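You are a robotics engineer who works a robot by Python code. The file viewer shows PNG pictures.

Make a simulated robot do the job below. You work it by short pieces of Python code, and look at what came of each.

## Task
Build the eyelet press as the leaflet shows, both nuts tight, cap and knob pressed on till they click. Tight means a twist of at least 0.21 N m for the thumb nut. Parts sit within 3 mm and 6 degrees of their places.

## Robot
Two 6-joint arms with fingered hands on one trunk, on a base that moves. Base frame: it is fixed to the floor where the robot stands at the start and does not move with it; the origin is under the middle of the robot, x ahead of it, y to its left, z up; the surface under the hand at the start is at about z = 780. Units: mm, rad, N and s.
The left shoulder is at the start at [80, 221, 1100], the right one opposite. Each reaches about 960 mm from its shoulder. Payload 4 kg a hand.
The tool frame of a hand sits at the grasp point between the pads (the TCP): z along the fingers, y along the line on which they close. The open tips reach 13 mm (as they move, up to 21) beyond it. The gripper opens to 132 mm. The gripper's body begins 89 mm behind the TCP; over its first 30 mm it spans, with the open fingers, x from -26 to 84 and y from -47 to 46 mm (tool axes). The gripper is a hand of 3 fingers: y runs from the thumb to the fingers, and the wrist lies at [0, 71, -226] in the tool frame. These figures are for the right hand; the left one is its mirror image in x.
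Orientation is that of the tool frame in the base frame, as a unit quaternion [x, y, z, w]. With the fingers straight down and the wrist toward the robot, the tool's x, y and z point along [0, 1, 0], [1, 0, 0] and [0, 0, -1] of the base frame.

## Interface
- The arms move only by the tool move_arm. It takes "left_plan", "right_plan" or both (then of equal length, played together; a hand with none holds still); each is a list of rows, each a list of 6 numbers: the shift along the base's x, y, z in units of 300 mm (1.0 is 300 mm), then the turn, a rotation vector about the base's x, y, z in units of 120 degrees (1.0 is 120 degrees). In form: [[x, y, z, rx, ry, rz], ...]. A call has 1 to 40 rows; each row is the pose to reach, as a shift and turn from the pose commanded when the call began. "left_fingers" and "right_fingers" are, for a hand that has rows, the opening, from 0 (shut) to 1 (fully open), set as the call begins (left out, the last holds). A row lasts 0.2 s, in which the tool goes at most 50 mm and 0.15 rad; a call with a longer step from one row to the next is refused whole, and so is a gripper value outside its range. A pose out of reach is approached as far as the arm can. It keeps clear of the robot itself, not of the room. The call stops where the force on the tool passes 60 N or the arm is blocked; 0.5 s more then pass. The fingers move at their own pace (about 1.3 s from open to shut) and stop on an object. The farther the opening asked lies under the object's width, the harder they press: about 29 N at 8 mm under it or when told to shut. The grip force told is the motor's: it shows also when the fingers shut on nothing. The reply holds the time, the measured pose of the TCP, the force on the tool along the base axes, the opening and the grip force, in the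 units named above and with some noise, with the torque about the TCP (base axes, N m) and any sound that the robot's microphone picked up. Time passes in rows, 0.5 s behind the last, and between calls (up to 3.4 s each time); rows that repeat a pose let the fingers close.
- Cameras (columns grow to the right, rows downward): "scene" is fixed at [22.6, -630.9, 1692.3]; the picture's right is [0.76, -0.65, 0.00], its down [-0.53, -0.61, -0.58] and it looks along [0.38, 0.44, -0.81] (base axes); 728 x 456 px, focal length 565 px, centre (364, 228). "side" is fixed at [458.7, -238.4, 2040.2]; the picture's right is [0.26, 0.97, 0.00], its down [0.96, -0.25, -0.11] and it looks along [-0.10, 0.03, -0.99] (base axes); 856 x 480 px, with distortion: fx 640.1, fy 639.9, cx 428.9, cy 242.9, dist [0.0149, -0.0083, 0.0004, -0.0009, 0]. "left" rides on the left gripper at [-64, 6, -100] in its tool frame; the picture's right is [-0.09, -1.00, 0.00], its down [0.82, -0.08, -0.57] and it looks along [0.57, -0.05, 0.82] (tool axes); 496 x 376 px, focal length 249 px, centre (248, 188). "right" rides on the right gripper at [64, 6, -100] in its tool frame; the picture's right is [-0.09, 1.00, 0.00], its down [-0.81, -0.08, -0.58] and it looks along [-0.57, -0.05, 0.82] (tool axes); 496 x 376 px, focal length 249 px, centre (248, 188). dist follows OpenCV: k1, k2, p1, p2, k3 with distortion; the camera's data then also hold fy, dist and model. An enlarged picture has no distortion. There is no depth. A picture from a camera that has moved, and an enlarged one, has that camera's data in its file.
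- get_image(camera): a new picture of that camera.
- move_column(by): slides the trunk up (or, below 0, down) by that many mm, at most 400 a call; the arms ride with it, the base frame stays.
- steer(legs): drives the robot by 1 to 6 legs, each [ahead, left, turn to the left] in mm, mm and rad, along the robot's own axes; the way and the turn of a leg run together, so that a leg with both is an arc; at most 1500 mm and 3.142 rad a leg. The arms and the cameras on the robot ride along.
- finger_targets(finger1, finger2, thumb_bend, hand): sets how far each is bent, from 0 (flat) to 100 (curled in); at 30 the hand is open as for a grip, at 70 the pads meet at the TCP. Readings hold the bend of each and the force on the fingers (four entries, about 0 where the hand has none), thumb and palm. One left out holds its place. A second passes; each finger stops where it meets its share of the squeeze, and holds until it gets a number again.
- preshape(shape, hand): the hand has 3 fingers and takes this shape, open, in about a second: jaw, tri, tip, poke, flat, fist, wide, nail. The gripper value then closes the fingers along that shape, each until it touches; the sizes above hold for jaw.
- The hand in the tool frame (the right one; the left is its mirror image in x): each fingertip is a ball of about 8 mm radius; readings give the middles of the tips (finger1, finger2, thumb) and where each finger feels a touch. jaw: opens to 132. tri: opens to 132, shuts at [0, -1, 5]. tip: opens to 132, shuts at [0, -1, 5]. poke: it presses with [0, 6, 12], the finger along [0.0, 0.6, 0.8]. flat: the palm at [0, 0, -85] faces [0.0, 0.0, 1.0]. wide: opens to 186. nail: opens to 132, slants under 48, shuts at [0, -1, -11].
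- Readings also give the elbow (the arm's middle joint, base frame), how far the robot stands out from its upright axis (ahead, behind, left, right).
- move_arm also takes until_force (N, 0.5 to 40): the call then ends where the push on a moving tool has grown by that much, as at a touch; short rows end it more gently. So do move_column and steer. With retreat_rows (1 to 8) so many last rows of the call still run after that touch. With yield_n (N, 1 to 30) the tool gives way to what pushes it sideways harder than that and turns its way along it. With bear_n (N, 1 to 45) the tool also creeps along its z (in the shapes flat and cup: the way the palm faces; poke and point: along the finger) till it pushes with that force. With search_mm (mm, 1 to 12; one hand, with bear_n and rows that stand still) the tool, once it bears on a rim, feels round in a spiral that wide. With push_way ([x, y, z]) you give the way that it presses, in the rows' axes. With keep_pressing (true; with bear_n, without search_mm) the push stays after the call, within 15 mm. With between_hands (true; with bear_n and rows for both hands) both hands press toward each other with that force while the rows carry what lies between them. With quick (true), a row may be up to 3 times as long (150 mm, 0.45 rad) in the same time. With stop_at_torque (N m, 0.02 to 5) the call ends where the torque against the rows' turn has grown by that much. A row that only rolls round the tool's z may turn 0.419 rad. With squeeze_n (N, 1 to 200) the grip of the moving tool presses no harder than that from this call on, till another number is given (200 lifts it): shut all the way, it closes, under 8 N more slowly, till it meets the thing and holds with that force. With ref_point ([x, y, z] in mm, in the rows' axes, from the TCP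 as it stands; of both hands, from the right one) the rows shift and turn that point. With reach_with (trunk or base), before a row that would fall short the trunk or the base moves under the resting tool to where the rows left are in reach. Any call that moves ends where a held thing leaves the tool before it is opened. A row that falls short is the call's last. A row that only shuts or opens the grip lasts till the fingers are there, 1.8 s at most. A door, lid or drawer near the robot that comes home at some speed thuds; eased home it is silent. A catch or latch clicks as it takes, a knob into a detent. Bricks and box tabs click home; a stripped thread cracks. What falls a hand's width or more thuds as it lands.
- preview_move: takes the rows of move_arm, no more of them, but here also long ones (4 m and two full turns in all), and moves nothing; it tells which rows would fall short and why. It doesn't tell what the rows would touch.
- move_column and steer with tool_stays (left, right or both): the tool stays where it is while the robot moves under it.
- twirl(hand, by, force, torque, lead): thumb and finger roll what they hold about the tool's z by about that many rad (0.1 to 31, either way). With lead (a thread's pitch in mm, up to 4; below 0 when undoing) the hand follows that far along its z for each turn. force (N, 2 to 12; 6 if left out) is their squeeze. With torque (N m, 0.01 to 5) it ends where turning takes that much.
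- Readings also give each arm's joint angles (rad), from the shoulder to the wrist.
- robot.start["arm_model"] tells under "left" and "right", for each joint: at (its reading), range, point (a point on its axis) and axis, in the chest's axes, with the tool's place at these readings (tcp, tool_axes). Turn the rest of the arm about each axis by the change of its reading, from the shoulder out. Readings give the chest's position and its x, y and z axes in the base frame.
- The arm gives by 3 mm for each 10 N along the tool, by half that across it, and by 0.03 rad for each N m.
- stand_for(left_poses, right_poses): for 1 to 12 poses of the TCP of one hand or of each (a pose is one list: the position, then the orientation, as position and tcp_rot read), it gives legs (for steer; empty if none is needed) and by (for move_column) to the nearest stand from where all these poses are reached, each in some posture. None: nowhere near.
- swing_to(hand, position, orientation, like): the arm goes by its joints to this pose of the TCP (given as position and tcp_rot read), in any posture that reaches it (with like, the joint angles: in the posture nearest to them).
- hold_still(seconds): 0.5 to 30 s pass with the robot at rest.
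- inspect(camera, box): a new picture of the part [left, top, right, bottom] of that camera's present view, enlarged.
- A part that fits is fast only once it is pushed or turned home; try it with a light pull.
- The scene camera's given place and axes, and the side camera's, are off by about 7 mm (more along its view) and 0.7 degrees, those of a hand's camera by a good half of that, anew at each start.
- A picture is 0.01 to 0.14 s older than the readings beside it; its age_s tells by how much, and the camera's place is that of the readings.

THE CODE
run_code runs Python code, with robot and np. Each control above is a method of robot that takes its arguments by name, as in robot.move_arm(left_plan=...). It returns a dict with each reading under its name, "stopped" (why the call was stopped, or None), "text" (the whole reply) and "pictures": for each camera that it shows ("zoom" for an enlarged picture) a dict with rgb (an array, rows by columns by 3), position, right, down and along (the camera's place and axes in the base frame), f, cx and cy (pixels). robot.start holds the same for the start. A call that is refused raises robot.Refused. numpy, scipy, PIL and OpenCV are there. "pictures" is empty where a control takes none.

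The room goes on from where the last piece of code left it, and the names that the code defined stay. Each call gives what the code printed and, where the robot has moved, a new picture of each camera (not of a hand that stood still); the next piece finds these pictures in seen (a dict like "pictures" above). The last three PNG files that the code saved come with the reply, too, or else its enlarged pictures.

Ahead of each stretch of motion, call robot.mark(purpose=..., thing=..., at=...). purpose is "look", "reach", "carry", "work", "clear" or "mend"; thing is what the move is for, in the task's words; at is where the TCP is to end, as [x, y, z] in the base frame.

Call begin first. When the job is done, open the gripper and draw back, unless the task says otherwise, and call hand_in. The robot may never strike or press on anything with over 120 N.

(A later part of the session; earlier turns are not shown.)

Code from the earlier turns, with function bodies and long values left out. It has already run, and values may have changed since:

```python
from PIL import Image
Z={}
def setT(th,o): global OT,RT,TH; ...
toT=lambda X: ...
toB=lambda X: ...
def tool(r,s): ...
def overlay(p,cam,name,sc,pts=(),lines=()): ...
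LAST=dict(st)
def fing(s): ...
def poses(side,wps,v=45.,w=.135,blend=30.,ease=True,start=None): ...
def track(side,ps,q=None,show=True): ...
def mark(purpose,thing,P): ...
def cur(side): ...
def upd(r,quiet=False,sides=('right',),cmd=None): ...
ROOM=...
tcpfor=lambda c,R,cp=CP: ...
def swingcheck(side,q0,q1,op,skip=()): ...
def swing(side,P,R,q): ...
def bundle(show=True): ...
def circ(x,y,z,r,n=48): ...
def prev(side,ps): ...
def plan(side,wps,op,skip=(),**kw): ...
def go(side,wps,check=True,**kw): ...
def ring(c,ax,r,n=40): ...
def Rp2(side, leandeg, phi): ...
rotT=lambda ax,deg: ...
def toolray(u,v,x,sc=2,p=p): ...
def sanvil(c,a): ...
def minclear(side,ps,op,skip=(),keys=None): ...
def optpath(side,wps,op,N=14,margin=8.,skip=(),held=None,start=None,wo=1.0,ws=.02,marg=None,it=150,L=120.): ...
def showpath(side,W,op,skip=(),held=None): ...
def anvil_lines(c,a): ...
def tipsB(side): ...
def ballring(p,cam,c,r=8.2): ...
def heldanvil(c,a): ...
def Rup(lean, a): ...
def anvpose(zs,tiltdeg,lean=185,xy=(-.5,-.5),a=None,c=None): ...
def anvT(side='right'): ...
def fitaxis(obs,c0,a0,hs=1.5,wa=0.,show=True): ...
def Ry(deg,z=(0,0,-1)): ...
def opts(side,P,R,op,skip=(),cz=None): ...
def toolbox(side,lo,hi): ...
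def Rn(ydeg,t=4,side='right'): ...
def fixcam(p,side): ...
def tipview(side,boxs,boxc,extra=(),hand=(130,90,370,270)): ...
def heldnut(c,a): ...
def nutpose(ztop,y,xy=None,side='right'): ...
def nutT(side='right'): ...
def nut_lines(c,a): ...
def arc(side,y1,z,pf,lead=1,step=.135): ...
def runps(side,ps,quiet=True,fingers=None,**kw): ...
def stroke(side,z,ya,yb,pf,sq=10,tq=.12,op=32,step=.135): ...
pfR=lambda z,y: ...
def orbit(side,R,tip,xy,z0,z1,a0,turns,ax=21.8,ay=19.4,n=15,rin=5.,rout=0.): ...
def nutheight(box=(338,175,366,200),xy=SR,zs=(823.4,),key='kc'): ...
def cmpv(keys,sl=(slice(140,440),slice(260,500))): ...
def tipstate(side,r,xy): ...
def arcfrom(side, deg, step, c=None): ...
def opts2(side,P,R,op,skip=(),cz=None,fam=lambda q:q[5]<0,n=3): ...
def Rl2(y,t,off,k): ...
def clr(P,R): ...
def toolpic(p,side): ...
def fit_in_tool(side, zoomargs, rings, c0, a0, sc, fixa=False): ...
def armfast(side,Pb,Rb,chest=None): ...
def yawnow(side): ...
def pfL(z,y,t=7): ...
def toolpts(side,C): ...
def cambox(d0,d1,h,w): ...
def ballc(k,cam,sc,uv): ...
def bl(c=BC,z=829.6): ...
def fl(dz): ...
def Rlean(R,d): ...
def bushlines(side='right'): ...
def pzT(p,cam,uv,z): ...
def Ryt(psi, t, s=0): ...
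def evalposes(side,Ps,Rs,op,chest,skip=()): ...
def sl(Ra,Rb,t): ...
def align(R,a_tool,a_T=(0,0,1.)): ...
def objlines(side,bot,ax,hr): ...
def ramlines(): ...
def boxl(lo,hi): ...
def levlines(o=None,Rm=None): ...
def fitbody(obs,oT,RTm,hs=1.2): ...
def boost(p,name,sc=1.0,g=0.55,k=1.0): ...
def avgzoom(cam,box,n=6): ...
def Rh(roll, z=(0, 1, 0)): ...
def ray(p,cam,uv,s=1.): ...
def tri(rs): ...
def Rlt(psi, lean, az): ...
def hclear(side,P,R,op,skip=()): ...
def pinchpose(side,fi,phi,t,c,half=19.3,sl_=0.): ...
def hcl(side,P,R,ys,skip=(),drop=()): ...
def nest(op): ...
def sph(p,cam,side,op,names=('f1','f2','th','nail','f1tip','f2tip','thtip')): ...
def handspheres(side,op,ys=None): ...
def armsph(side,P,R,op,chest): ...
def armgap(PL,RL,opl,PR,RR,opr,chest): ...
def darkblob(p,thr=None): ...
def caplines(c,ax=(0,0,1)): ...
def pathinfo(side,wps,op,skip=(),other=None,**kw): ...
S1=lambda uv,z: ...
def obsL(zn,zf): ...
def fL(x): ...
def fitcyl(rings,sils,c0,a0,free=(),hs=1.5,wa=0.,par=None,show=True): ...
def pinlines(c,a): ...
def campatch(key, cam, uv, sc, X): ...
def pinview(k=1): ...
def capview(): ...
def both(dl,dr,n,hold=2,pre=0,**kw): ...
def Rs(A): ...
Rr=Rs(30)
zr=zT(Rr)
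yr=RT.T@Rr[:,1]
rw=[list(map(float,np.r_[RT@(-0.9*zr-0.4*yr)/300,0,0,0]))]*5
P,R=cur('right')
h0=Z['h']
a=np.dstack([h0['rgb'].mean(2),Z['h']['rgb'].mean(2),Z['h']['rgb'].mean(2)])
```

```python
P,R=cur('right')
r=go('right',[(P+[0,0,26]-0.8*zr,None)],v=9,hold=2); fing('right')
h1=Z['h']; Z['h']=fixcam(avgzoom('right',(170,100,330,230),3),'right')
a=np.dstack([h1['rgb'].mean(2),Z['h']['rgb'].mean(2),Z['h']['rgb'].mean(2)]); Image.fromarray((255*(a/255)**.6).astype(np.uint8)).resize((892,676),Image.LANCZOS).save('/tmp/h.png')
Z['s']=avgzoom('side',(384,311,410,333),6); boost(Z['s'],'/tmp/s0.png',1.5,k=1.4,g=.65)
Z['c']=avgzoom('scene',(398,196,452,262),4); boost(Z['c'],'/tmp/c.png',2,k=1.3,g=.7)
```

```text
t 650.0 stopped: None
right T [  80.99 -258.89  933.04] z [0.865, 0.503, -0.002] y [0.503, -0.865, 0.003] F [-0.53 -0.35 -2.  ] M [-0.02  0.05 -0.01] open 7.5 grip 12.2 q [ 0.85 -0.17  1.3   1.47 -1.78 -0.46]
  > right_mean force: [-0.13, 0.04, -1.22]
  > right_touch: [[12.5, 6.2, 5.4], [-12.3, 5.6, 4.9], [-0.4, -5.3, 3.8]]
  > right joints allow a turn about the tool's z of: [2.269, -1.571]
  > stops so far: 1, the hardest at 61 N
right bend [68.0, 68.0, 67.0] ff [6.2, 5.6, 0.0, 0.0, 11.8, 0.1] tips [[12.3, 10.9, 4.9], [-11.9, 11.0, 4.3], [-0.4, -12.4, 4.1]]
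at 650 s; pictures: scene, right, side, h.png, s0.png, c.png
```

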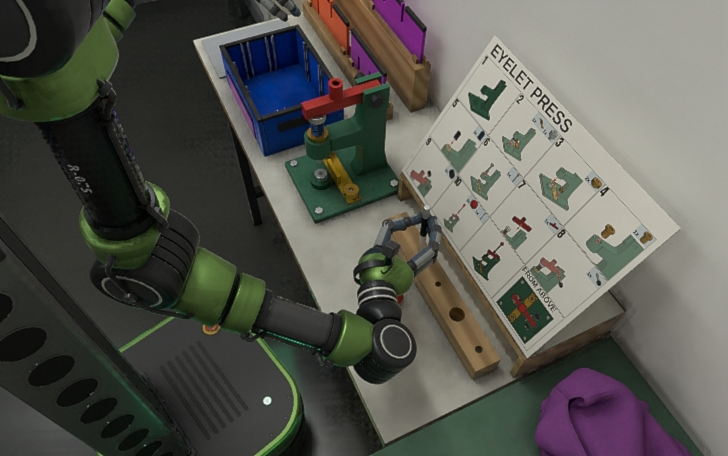

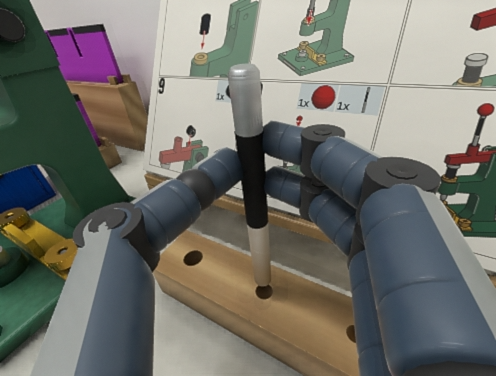

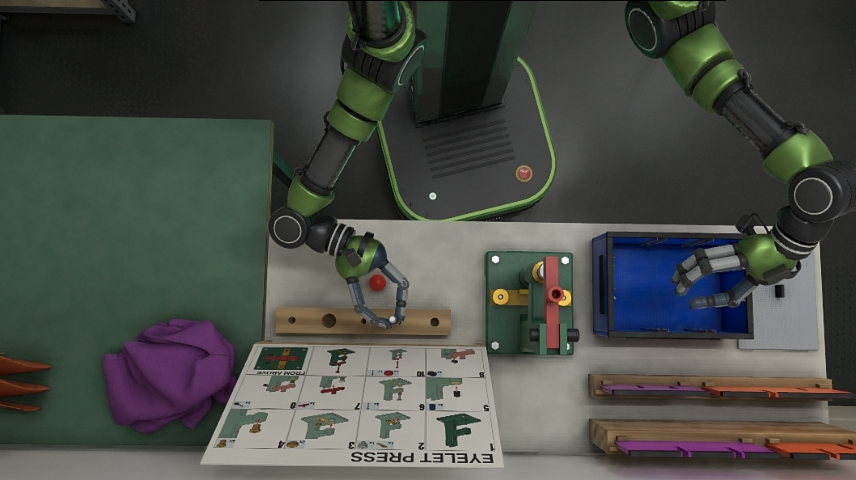

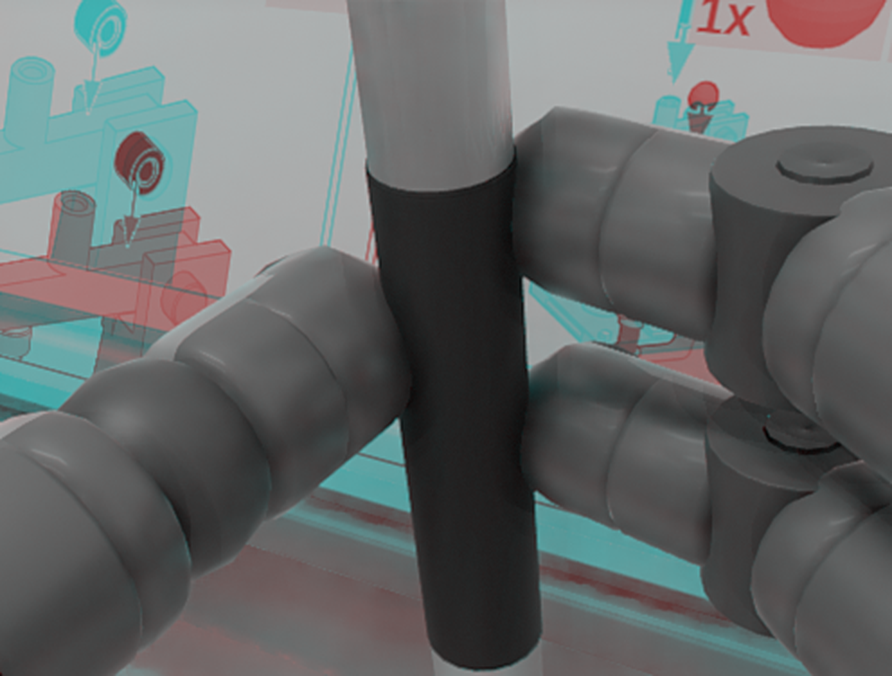

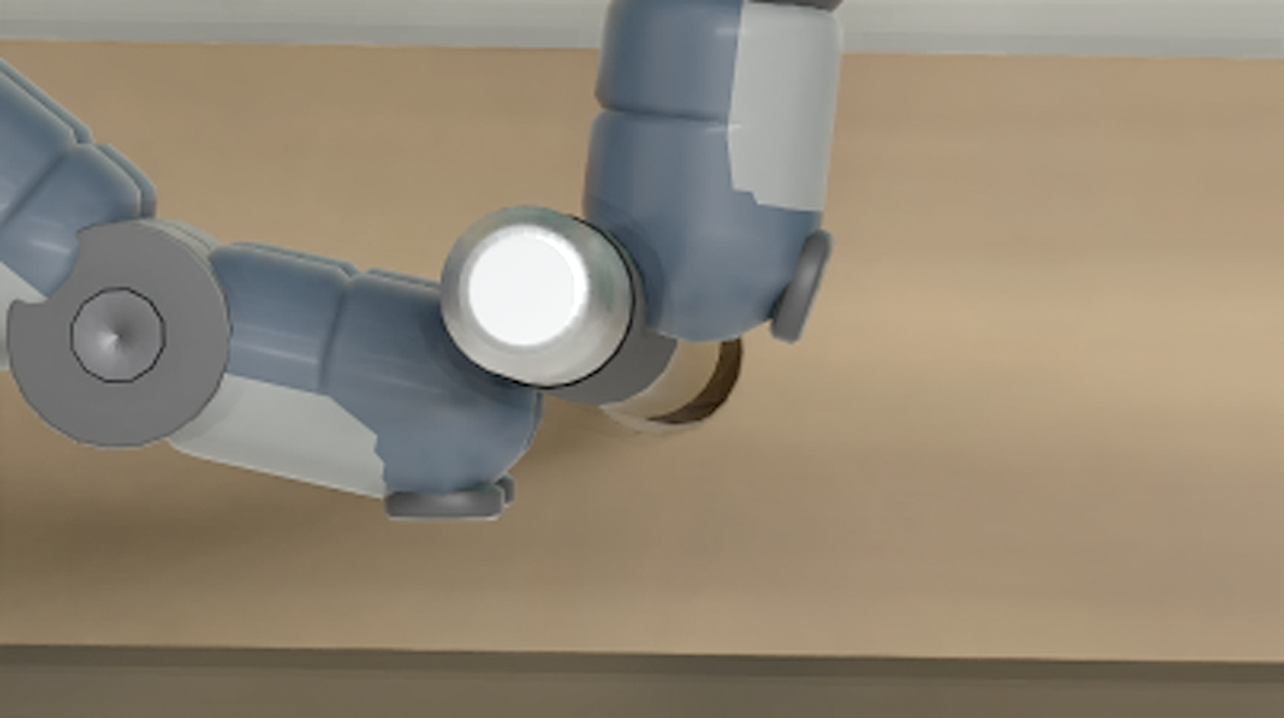

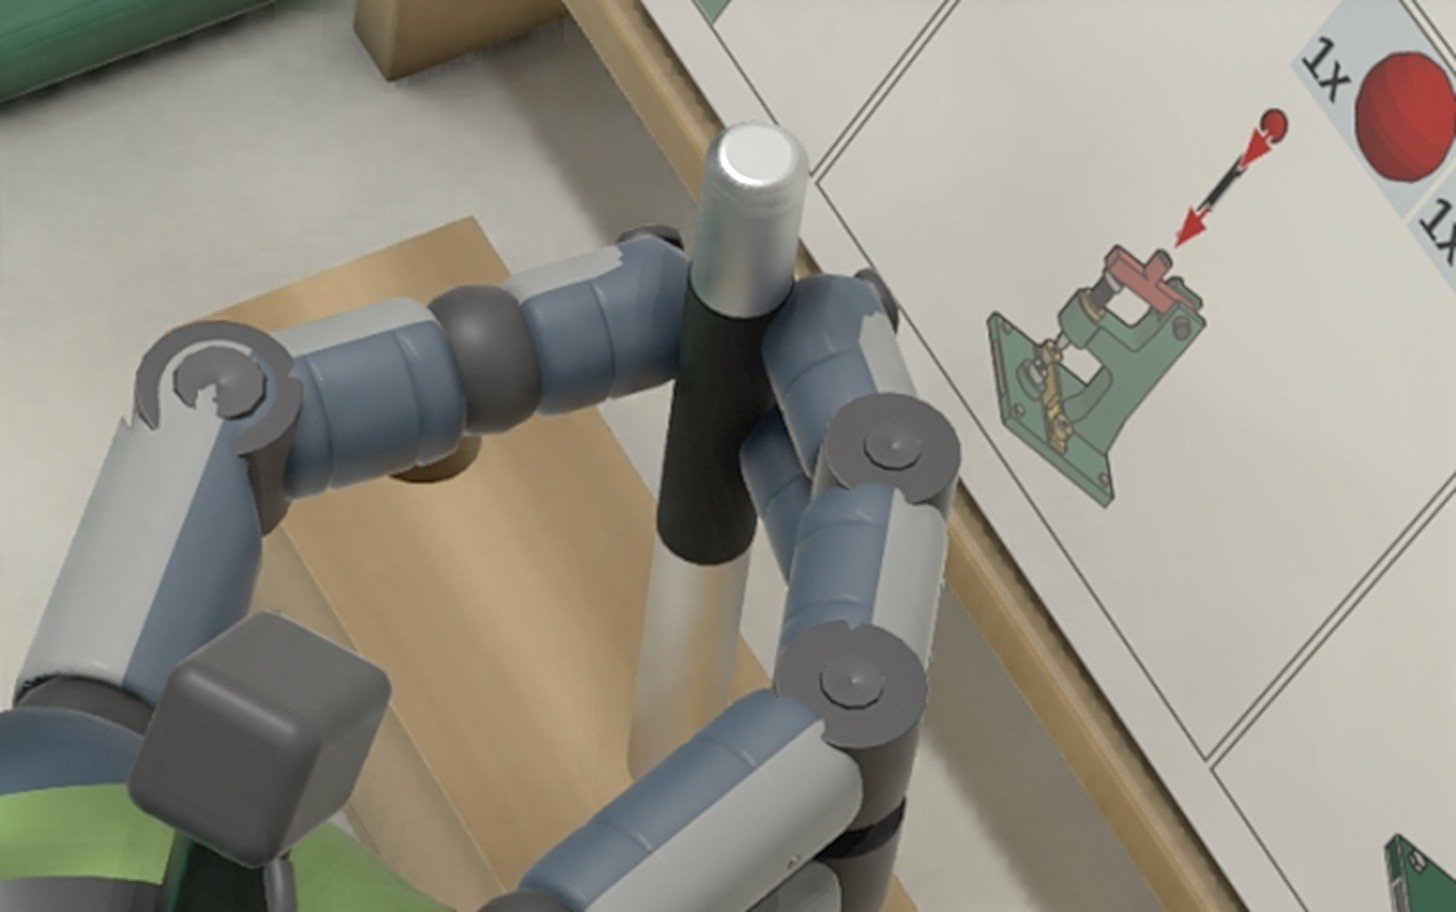

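```python
Z['h2']=fixcam(avgzoom('right',(230,240,300,305),4),'right'); boost(Z['h2'],'/tmp/h.png',1.8,g=.8)
c,a,p=fitcyl([('s','side',1.5,0,0,[(528,286)]),('c','scene',2,0,0,[(757,152)]),('c','scene',2,'h1','rs',[(742,316)]),('s','side',1.5,'h1','rs',[(636,300),(560,386)]),('c','scene',2,'h2','rs',[(703,563)]),('s','side',1.5,'h2','rs',[(660,375),(600,404)]),('h','right',1.8,'h1','rs',[(430,191)]),('h','right',1.8,'h2','rs',[(480,670)])],
 [('c','scene',2,'r',[(703,195),(803,205),(655,570),(747,575),(630,745),(737,680)]),('h','right',1.8,'rs',[(369,180),(517,160),(425,630),(541,625)])],[85,-257,976],[-.03,-.02,1],free=('h1','h2','r','rs'),par=dict(h1=-25,h2=-80,r=6,rs=6.2))
P,R=tool(LAST,'right'); rod_t=R.T@(toB(c)-P); rod_a=R.T@RT@a; rodL=139; print(rod_t,rod_a)
def rodlines(t=None,a=None):
    if t is None:
        P,R=tool(LAST,'right'); t=toT(P+R@rod_t); a=RT.T@R@rod_a
    print('rod bottom',t-rodL*a,'axis',a.round(3)); return [ring(t,a,4),ring(t-25*a,a,6.2),ring(t-80*a,a,6.2),ring(t-(rodL-4)*a,a,6),ring(t-rodL*a,a,4)]
overlay(Z['h2'],'right','/tmp/h.png',1.8,lines=rodlines())
BC=np.array([39.9,0.3,1042.]); RB=align(Rs(58),rod_a); rod_b=rod_t-rodL*rod_a; PB=tcpfor(BC+[0,0,9],RB,rod_b); print(PB)
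wr=[([80,-245,1040],sl(R,RB,.3)),([68,-130,1145],sl(R,RB,.75)),(PB+[4,-25,8],RB),(PB,RB)]
ps=pathinfo('right',wr,12,skip=('rod',),v=32,blend=25); Q=track('right',ps); print(prev('right',ps))
ps_=poses('right',wr,v=6,w=.03,blend=25); pp=np.array([[toT(p+R_@(rod_b+s_*rod_a)) for s_ in(0,20,40,70)] for p,R_ in ps_]).reshape(-1,3); print(sorted([(round(float(f(pp).min()-6),1),k) for k,f in ROOM.items() if k!='rod'])[:4])
```

```text
c [  84.14 -258.2   975.61] a [-0.043, -0.02, 0.999] {'h1': -24.78, 'h2': -79.87, 'r': 5.9, 'rs': 6.13} shifts [-1.6 -0.  -0.4  0.  -0.  -0. ] rms 0.25 max 0.58
[42.28  0.22  2.34] [ 1.   -0.   -0.05]
rod bottom [  90.08 -255.42  836.76] axis [-0.04 -0.02  1.  ]
[  37.32   -3.27 1147.88]
0 [  82. -257.  947.] q2 -0.19 q6 1.79 spare 114 hand 58 arm 125 
1 [  81. -254.  975.] q2 -0.21 q6 1.83 spare 137 hand 73 arm 154 
2 [  81. -249. 1007.] q2 -0.22 q6 1.87 spare 162 hand 89 arm 186 
3 [  80. -242. 1037.] q2 -0.23 q6 1.90 spare 185 hand 105 arm 207 
4 [  78. -222. 1061.] q2 -0.24 q6 1.89 spare 207 hand 119 arm 211 
5 [  75. -199. 1082.] q2 -0.25 q6 1.87 spare 226 hand 132 arm 210 
6 [  73. -175. 1104.] q2 -0.26 q6 1.85 spare 244 hand 144 arm 212 
7 [  70. -152. 1125.] q2 -0.26 q6 1.82 spare 261 hand 143 arm 217 
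8 [  66. -127. 1142.] q2 -0.25 q6 1.79 spare 275 hand 134 arm 222 
9 [  59.  -97. 1149.] q2 -0.26 q6 1.74 spare 282 hand 120 arm 220 
10 [  51.  -66. 1152.] q2 -0.26 q6 1.68 spare 286 hand 108 arm 218 
11 [  44.  -36. 1154.] q2 -0.26 q6 1.61 spare 287 hand 96 arm 219 
12 [  39.  -14. 1151.] q2 -0.25 q6 1.55 spare 285 hand 89 arm 217 
13 [  37.   -3. 1148.] q2 -0.25 q6 1.51 spare 282 hand 85 arm 214 
14 rows, max err 0.0 qmin [ 0.06 -0.26  1.36  1.47 -1.9  -0.41] qmax [ 0.84 -0.19  2.07  1.58 -1.51  0.27] qend [ 0.06 -0.25  2.05  1.52 -1.51  0.26] max dq 0.11
every row is in reach
[(3.0, 'boss'), (13.1, 'rack'), (33.0, 'lever'), (33.6, 'rail')]
at 650 s; pictures: scene, side, h.png
```

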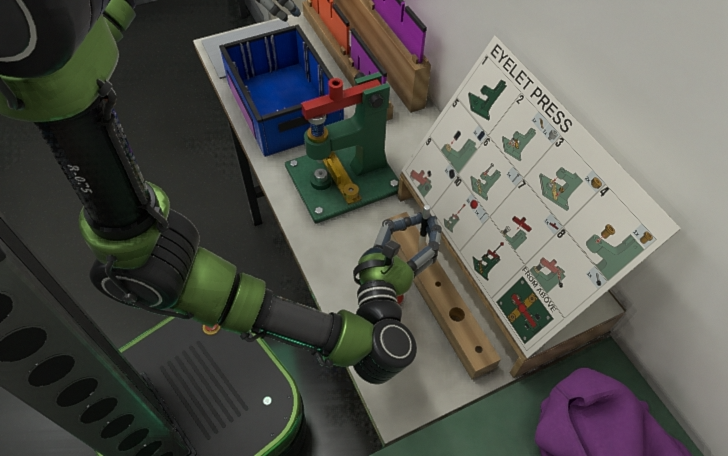

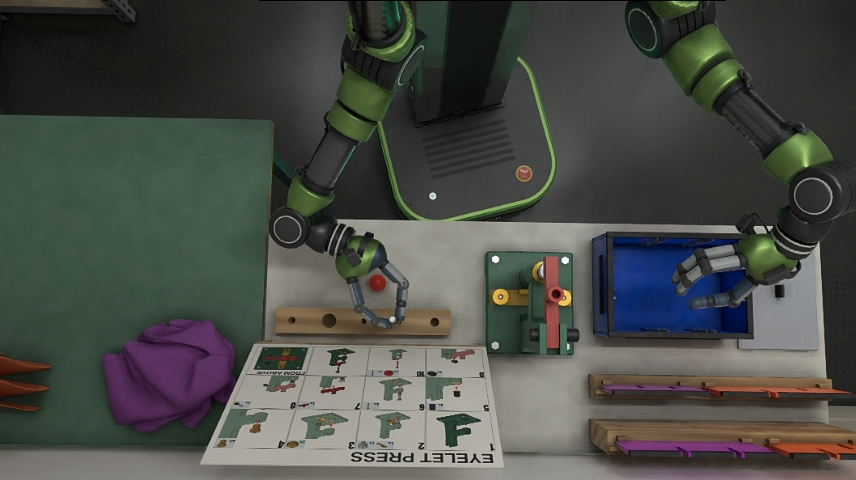

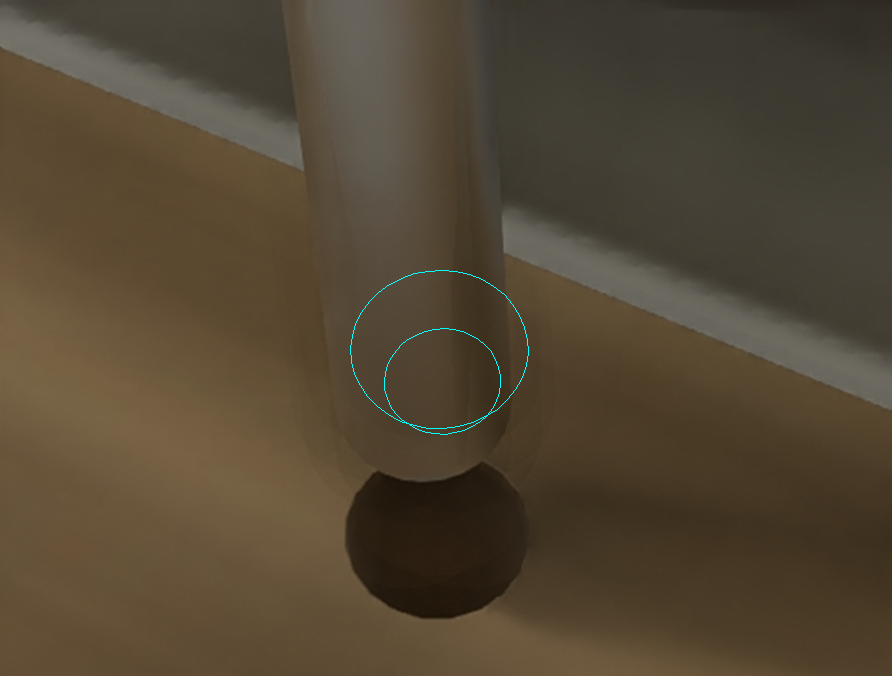

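```python
rodL=144; rod_b=rod_t-rodL*rod_a; PB=tcpfor(BC+[0,0,9],RB,rod_b); del ROOM['rod']
wr=[([80,-245,1045],sl(R,RB,.3)),([68,-130,1150],sl(R,RB,.75)),(PB+[4,-25,8],RB),(PB,RB)]
r=go('right',wr,v=26,blend=25,hold=2); fing('right')
h1=Z['h']; Z['h']=fixcam(avgzoom('right',(170,100,330,230),3),'right')
BL=[circ(BC[0],BC[1],BC[2],12.5),circ(BC[0],BC[1],BC[2]-2,6.4)]; L=rodlines()+BL
Z['s']=avgzoom('side',(545,278,595,312),4); overlay(Z['s'],'side','/tmp/s.png',1.5,lines=L)
Z['c']=avgzoom('scene',(305,10,365,100),4); overlay(Z['c'],'scene','/tmp/c.png',2,lines=L)
Z['h2']=fixcam(avgzoom('right',(230,245,300,315),4),'right'); overlay(Z['h2'],'right','/tmp/h.png',1.8,lines=L)
```

```text
t 653.9 stopped: None
right T [  35.8    -2.96 1151.74] z [0.53, 0.847, -0.047] y [0.847, -0.531, -0.003] F [-0.06  0.61 -2.2 ] M [-0.02  0.01 -0.01] open 7.0 grip 11.9 q [ 0.07 -0.26  2.07  1.52 -1.51  0.27]
  > right_mean force: [0.83, 0.65, -1.99]
  > right_touch: [[11.4, 6.5, 5.1], [-11.4, 6.1, 5.1], [-0.3, -5.8, 3.8]]
  > right joints allow a turn about the tool's z of: [1.92, -3.316]
  > stops so far: 1, the hardest at 61 N
right bend [68.0, 68.0, 68.0] ff [6.4, 6.7, 0.0, 0.0, 13.1, 0.1] tips [[12.3, 10.9, 4.9], [-11.9, 11.0, 4.3], [-0.4, -12.4, 4.1]]
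rod bottom [  39.37    0.49 1050.6 ] axis [-0. -0.  1.]
at 654 s; pictures: scene, right, side, s.png, c.png, h.png
```

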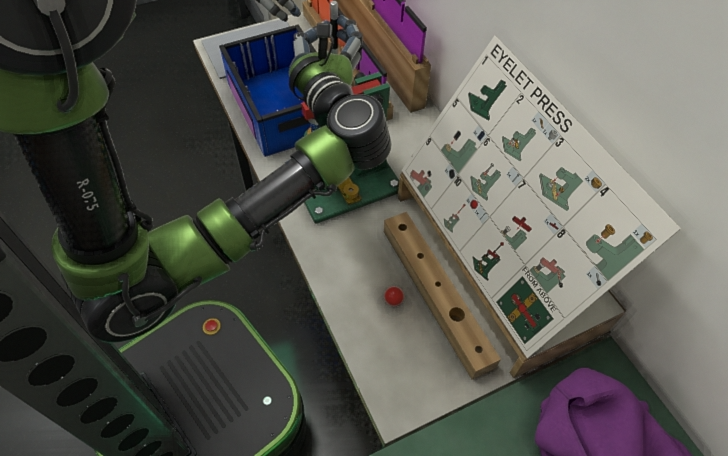

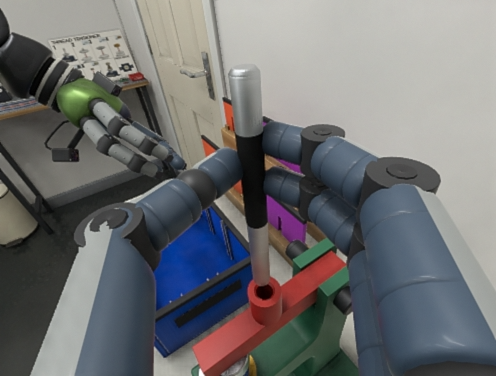

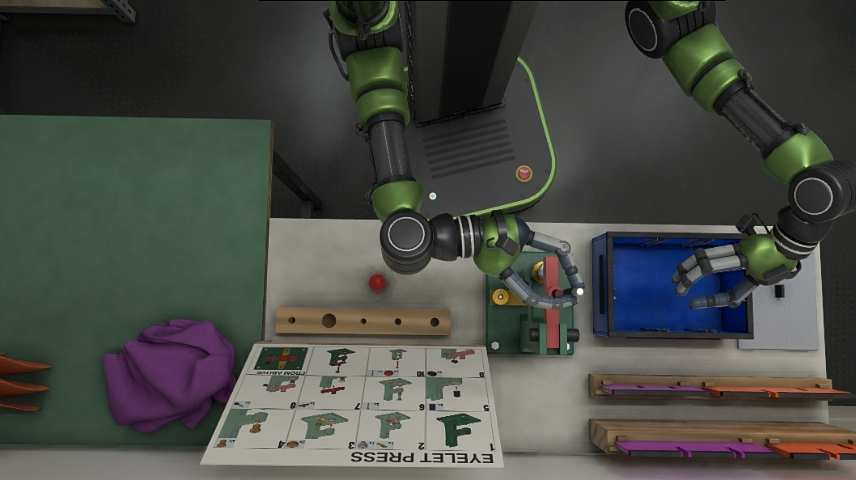

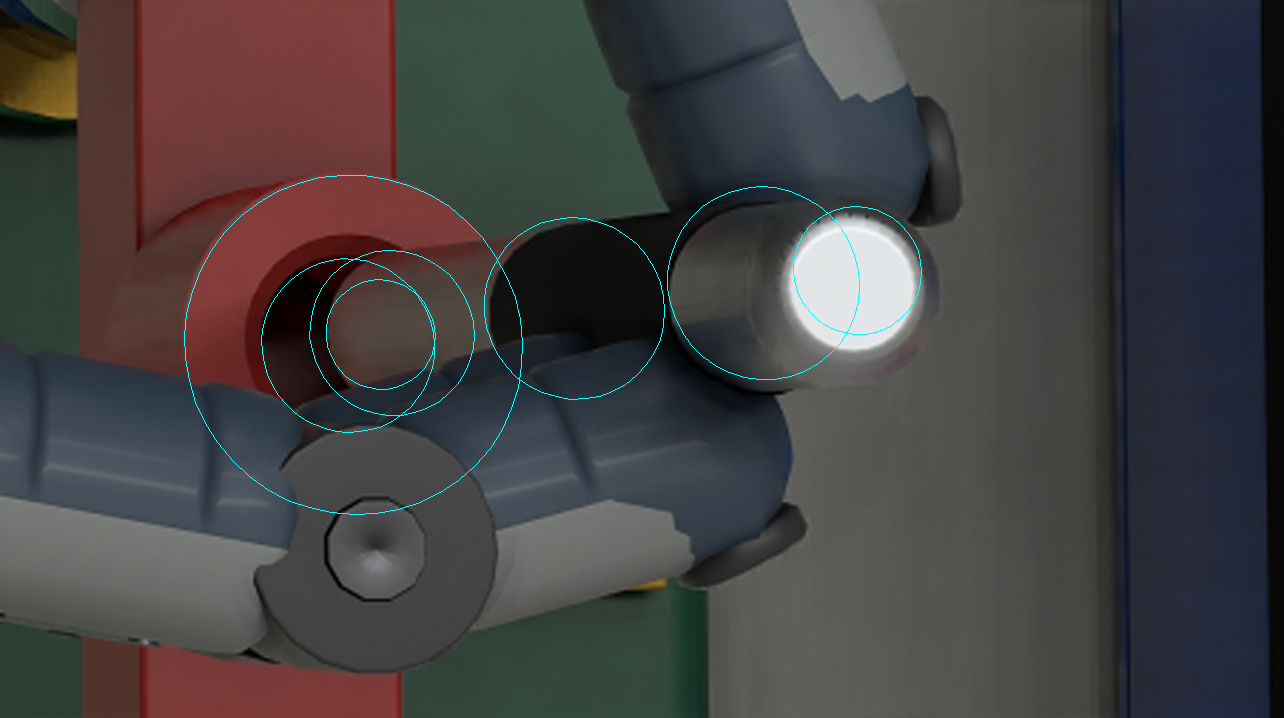

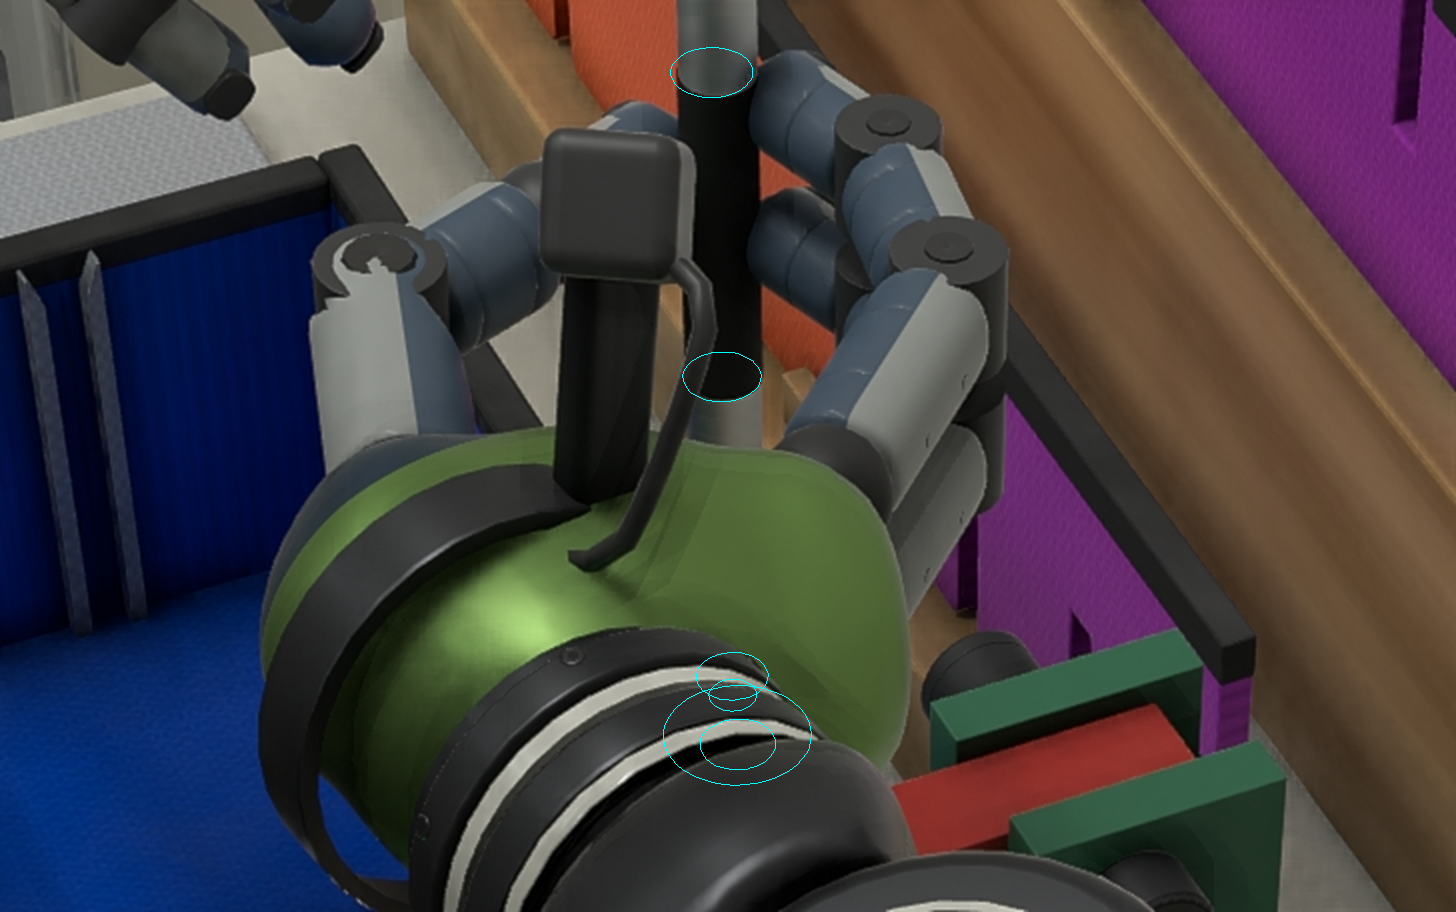

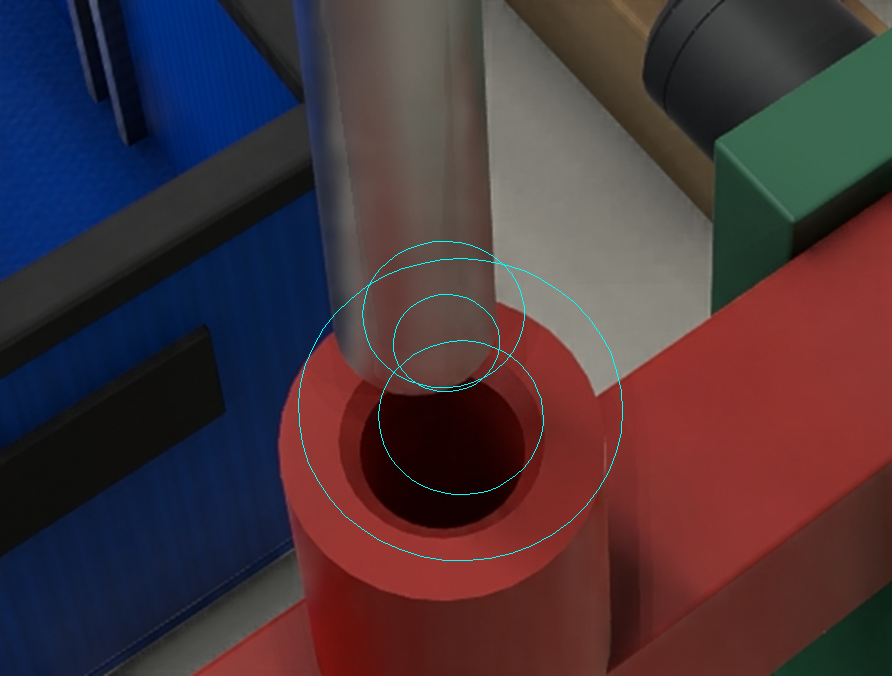

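```python
campatch('h2','right',(443,444),1.8,BC)
c,a,p=fitcyl([('s','side',1.5,0,0,[(853,288)]),('s','side',1.5,-24.8,6.13,[(668,300)]),('s','side',1.5,-79.9,6.13,[(489,315)]),('s','side',1.5,'L',5.95,[(325,335)]),('c','scene',2,-24.8,6.13,[(715,97)]),('c','scene',2,-79.9,6.13,[(725,400)]),('h2','right',1.8,'L',5.95,[(415,396),(355,372)])],
 [('s','side',1.5,5.95,[(410,249),(500,238)]),('s','side',1.5,6.13,[(600,220),(740,200),(770,393)]),('c','scene',2,5.95,[(677,20),(757,20),(762,430)]),('c','scene',2,6.13,[(678,110),(762,380)]),('h2','right',1.8,5.95,[(296,20),(333,325),(483,20),(497,310)])],[39.9,0.3,1194],[0,0,1],free=('L',),par=dict(L=-139),hs=.5)
print('lower shoulder',c+p['L']*a, 'axis at boss top',c+a*(1042-c[2])/a[2])
P,R=tool(LAST,'right'); rod_t=R.T@(toB(c)-P); rod_a=R.T@RT@a; print(rod_t,rod_a)
```

```text
cam shift [2.62 1.41 1.4 ]
c [  40.46    0.11 1194.4 ] a [0.008, -0.007, 1.0] {'L': -136.33} shifts [ 0.   0.2  0.1 -0.  -0.  -0. ] rms 0.1 max 0.23
lower shoulder [  39.32    1.06 1058.08] axis at boss top [  39.18    1.18 1042.  ]
[42.1   1.29  2.71] [ 1.    0.01 -0.05]
at 654 s; pictures: none, as the robot has not moved
```

```python
rodL=140; rod_b=rod_t-rodL*rod_a
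P,R=cur('right'); RB=align(R,rod_a,(-0.003,0,1))
r=go('right',[(tcpfor(BC+[0,0,7],RB,rod_b),RB),(tcpfor(BC+[0,0,2],RB,rod_b),RB)],v=4,blend=1,hold=1); fing('right')
L=rodlines()+BL
Z['s']=avgzoom('side',(545,278,595,312),4); overlay(Z['s'],'side','/tmp/s.png',1.5,lines=L)
Z['h2']=fixcam(avgzoom('right',(230,245,300,315),4),'right'); boost(Z['h2'],'/tmp/h.png',1.8,g=.75)
```

```text
t 655.2 stopped: None
right T [  37.13   -3.47 1141.74] z [0.531, 0.846, -0.045] y [0.847, -0.531, 0.011] F [ 0.38 -0.62 -2.6 ] M [ 0.   -0.01  0.  ] open 7.0 grip 11.4 q [ 0.07 -0.26  2.04  1.52 -1.52  0.23]
  > right_touch: [[12.9, 6.2, 4.3], [-10.2, 5.7, 5.1], [0.0, -6.0, 4.5]]
  > right joints allow a turn about the tool's z of: [1.92, -3.316]
  > stops so far: 1, the hardest at 61 N
right bend [68.0, 68.0, 68.0] ff [6.4, 6.7, 0.0, 0.0, 13.2, 0.0] tips [[12.3, 10.9, 4.9], [-11.9, 11.0, 4.3], [-0.4, -12.4, 4.1]]
rod bottom [  40.24    0.32 1043.89] axis [-0. -0.  1.]
at 655 s; pictures: scene, right, side, s.png, h.png
```

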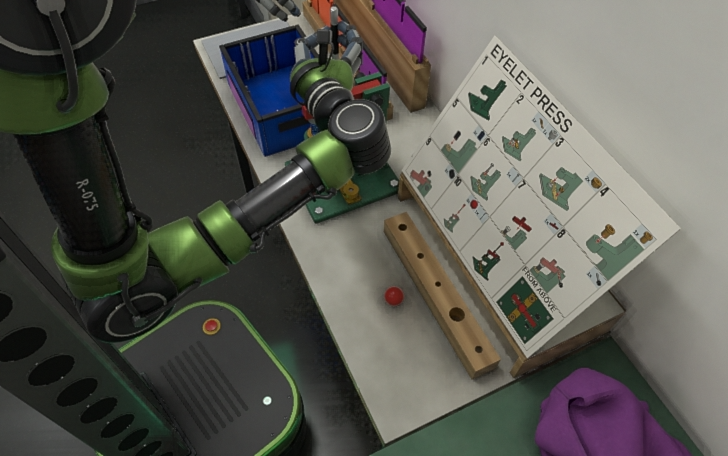

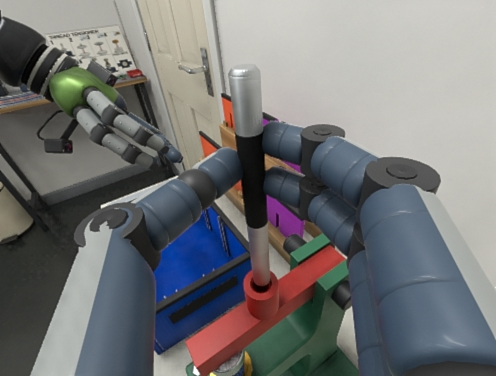

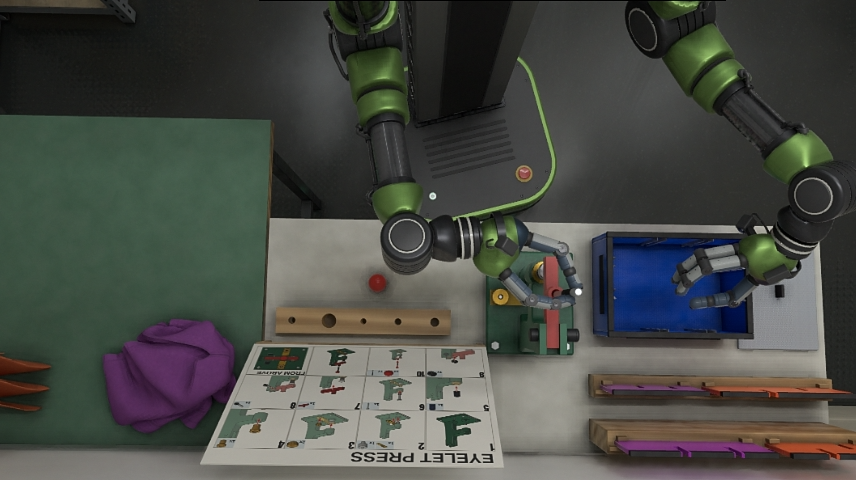

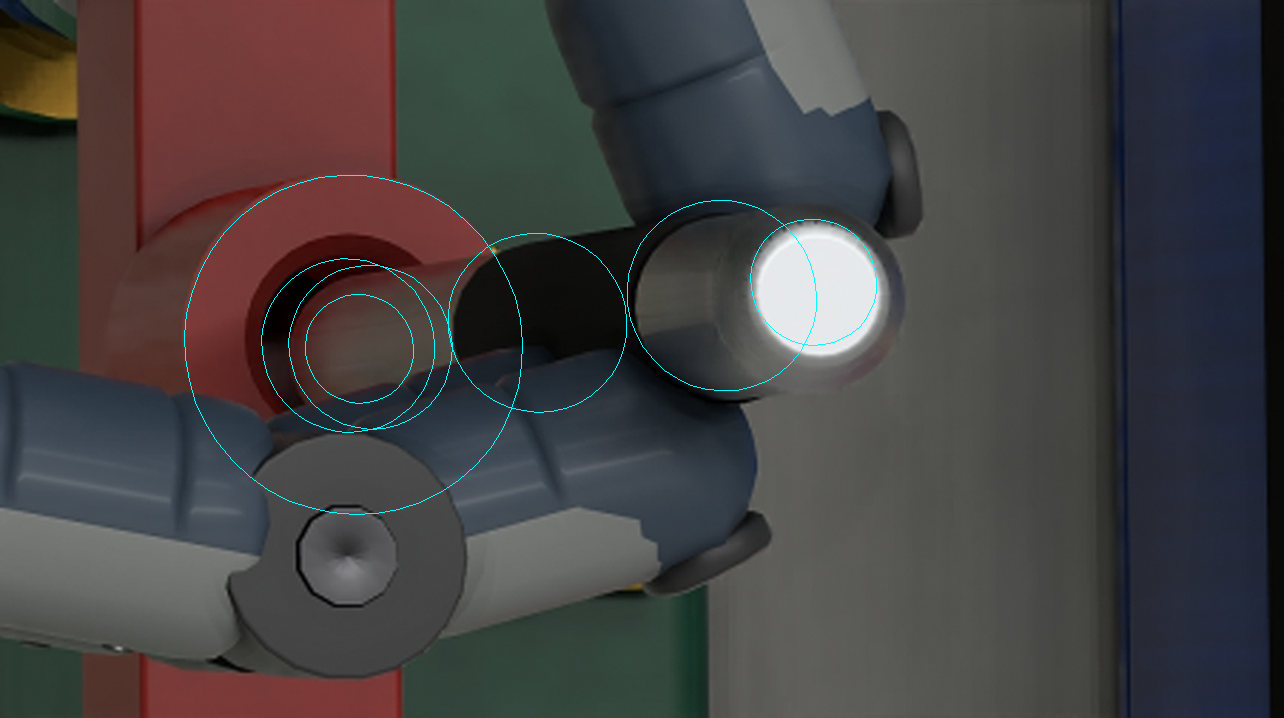

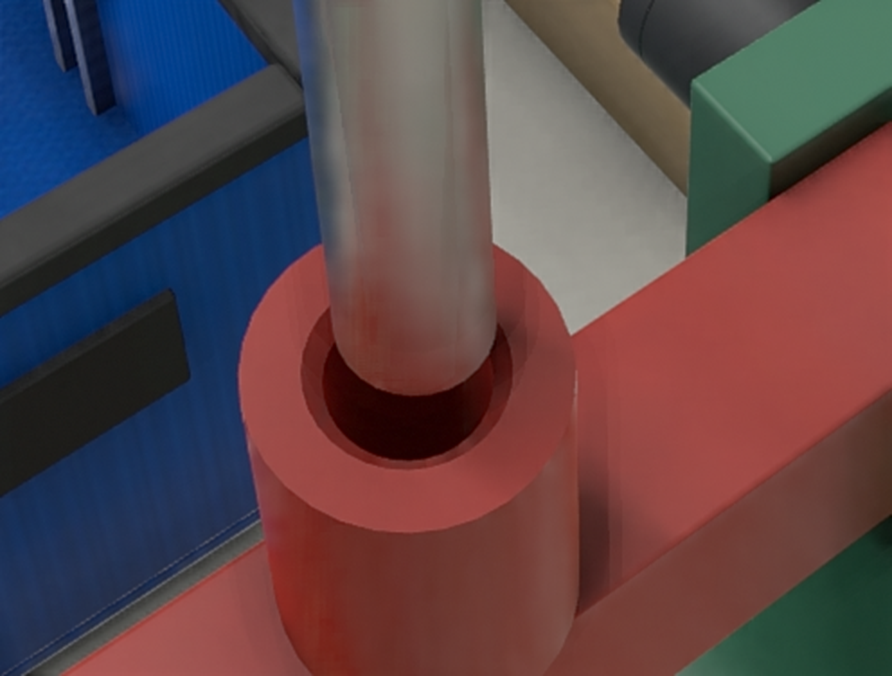

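```python
P,R=cur('right')
mark('work','handle rod',P+[-0.5,0,-32])
r=go('right',[(P+[-0.4,0,-5],None),(P+[-0.6,-0.1,-46],None)],v=4,blend=1,until_force=3.5); fing('right')
L=rodlines()+BL
Z['s']=avgzoom('side',(545,278,595,312),4); overlay(Z['s'],'side','/tmp/s.png',1.5,lines=L)
Z['h2']=fixcam(avgzoom('right',(180,150,340,320),3),'right'); boost(Z['h2'],'/tmp/h.png',2,g=.75)
```

```text
t 658.1 stopped: stopped in row 12 (right hand): the force on the tool changed by as much as was asked; the commanded pose now lies on the row's line, as far along as the tool got
right T [  37.06   -1.86 1109.12] z [0.53, 0.847, -0.046] y [0.848, -0.531, 0.01] F [0.58 0.16 0.1 ] M [ 0.01 -0.02  0.01] open 7.1 grip 12.0 q [ 0.06 -0.27  1.95  1.52 -1.51  0.13]
  > right_touch: [[12.1, 6.1, 5.1], [-11.1, 6.1, 5.1], [0.1, -5.4, 4.1]]
  > right joints allow a turn about the tool's z of: [1.92, -3.84]
  > stops so far: 1, the hardest at 61 N
  > stopped in row 12 (right hand): the force on the tool changed by as much as was asked; the commanded pose now lies on the row's line, as far along as the tool got
right bend [68.0, 68.0, 68.0] ff [6.4, 6.5, 0.0, 0.0, 13.2, 0.0] tips [[12.3, 10.9, 4.9], [-11.9, 11.0, 4.3], [-0.4, -12.4, 4.1]]
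rod bottom [  40.66    1.97 1011.06] axis [-0. -0.  1.]
at 658 s; pictures: scene, right, side, s.png, h.png
```

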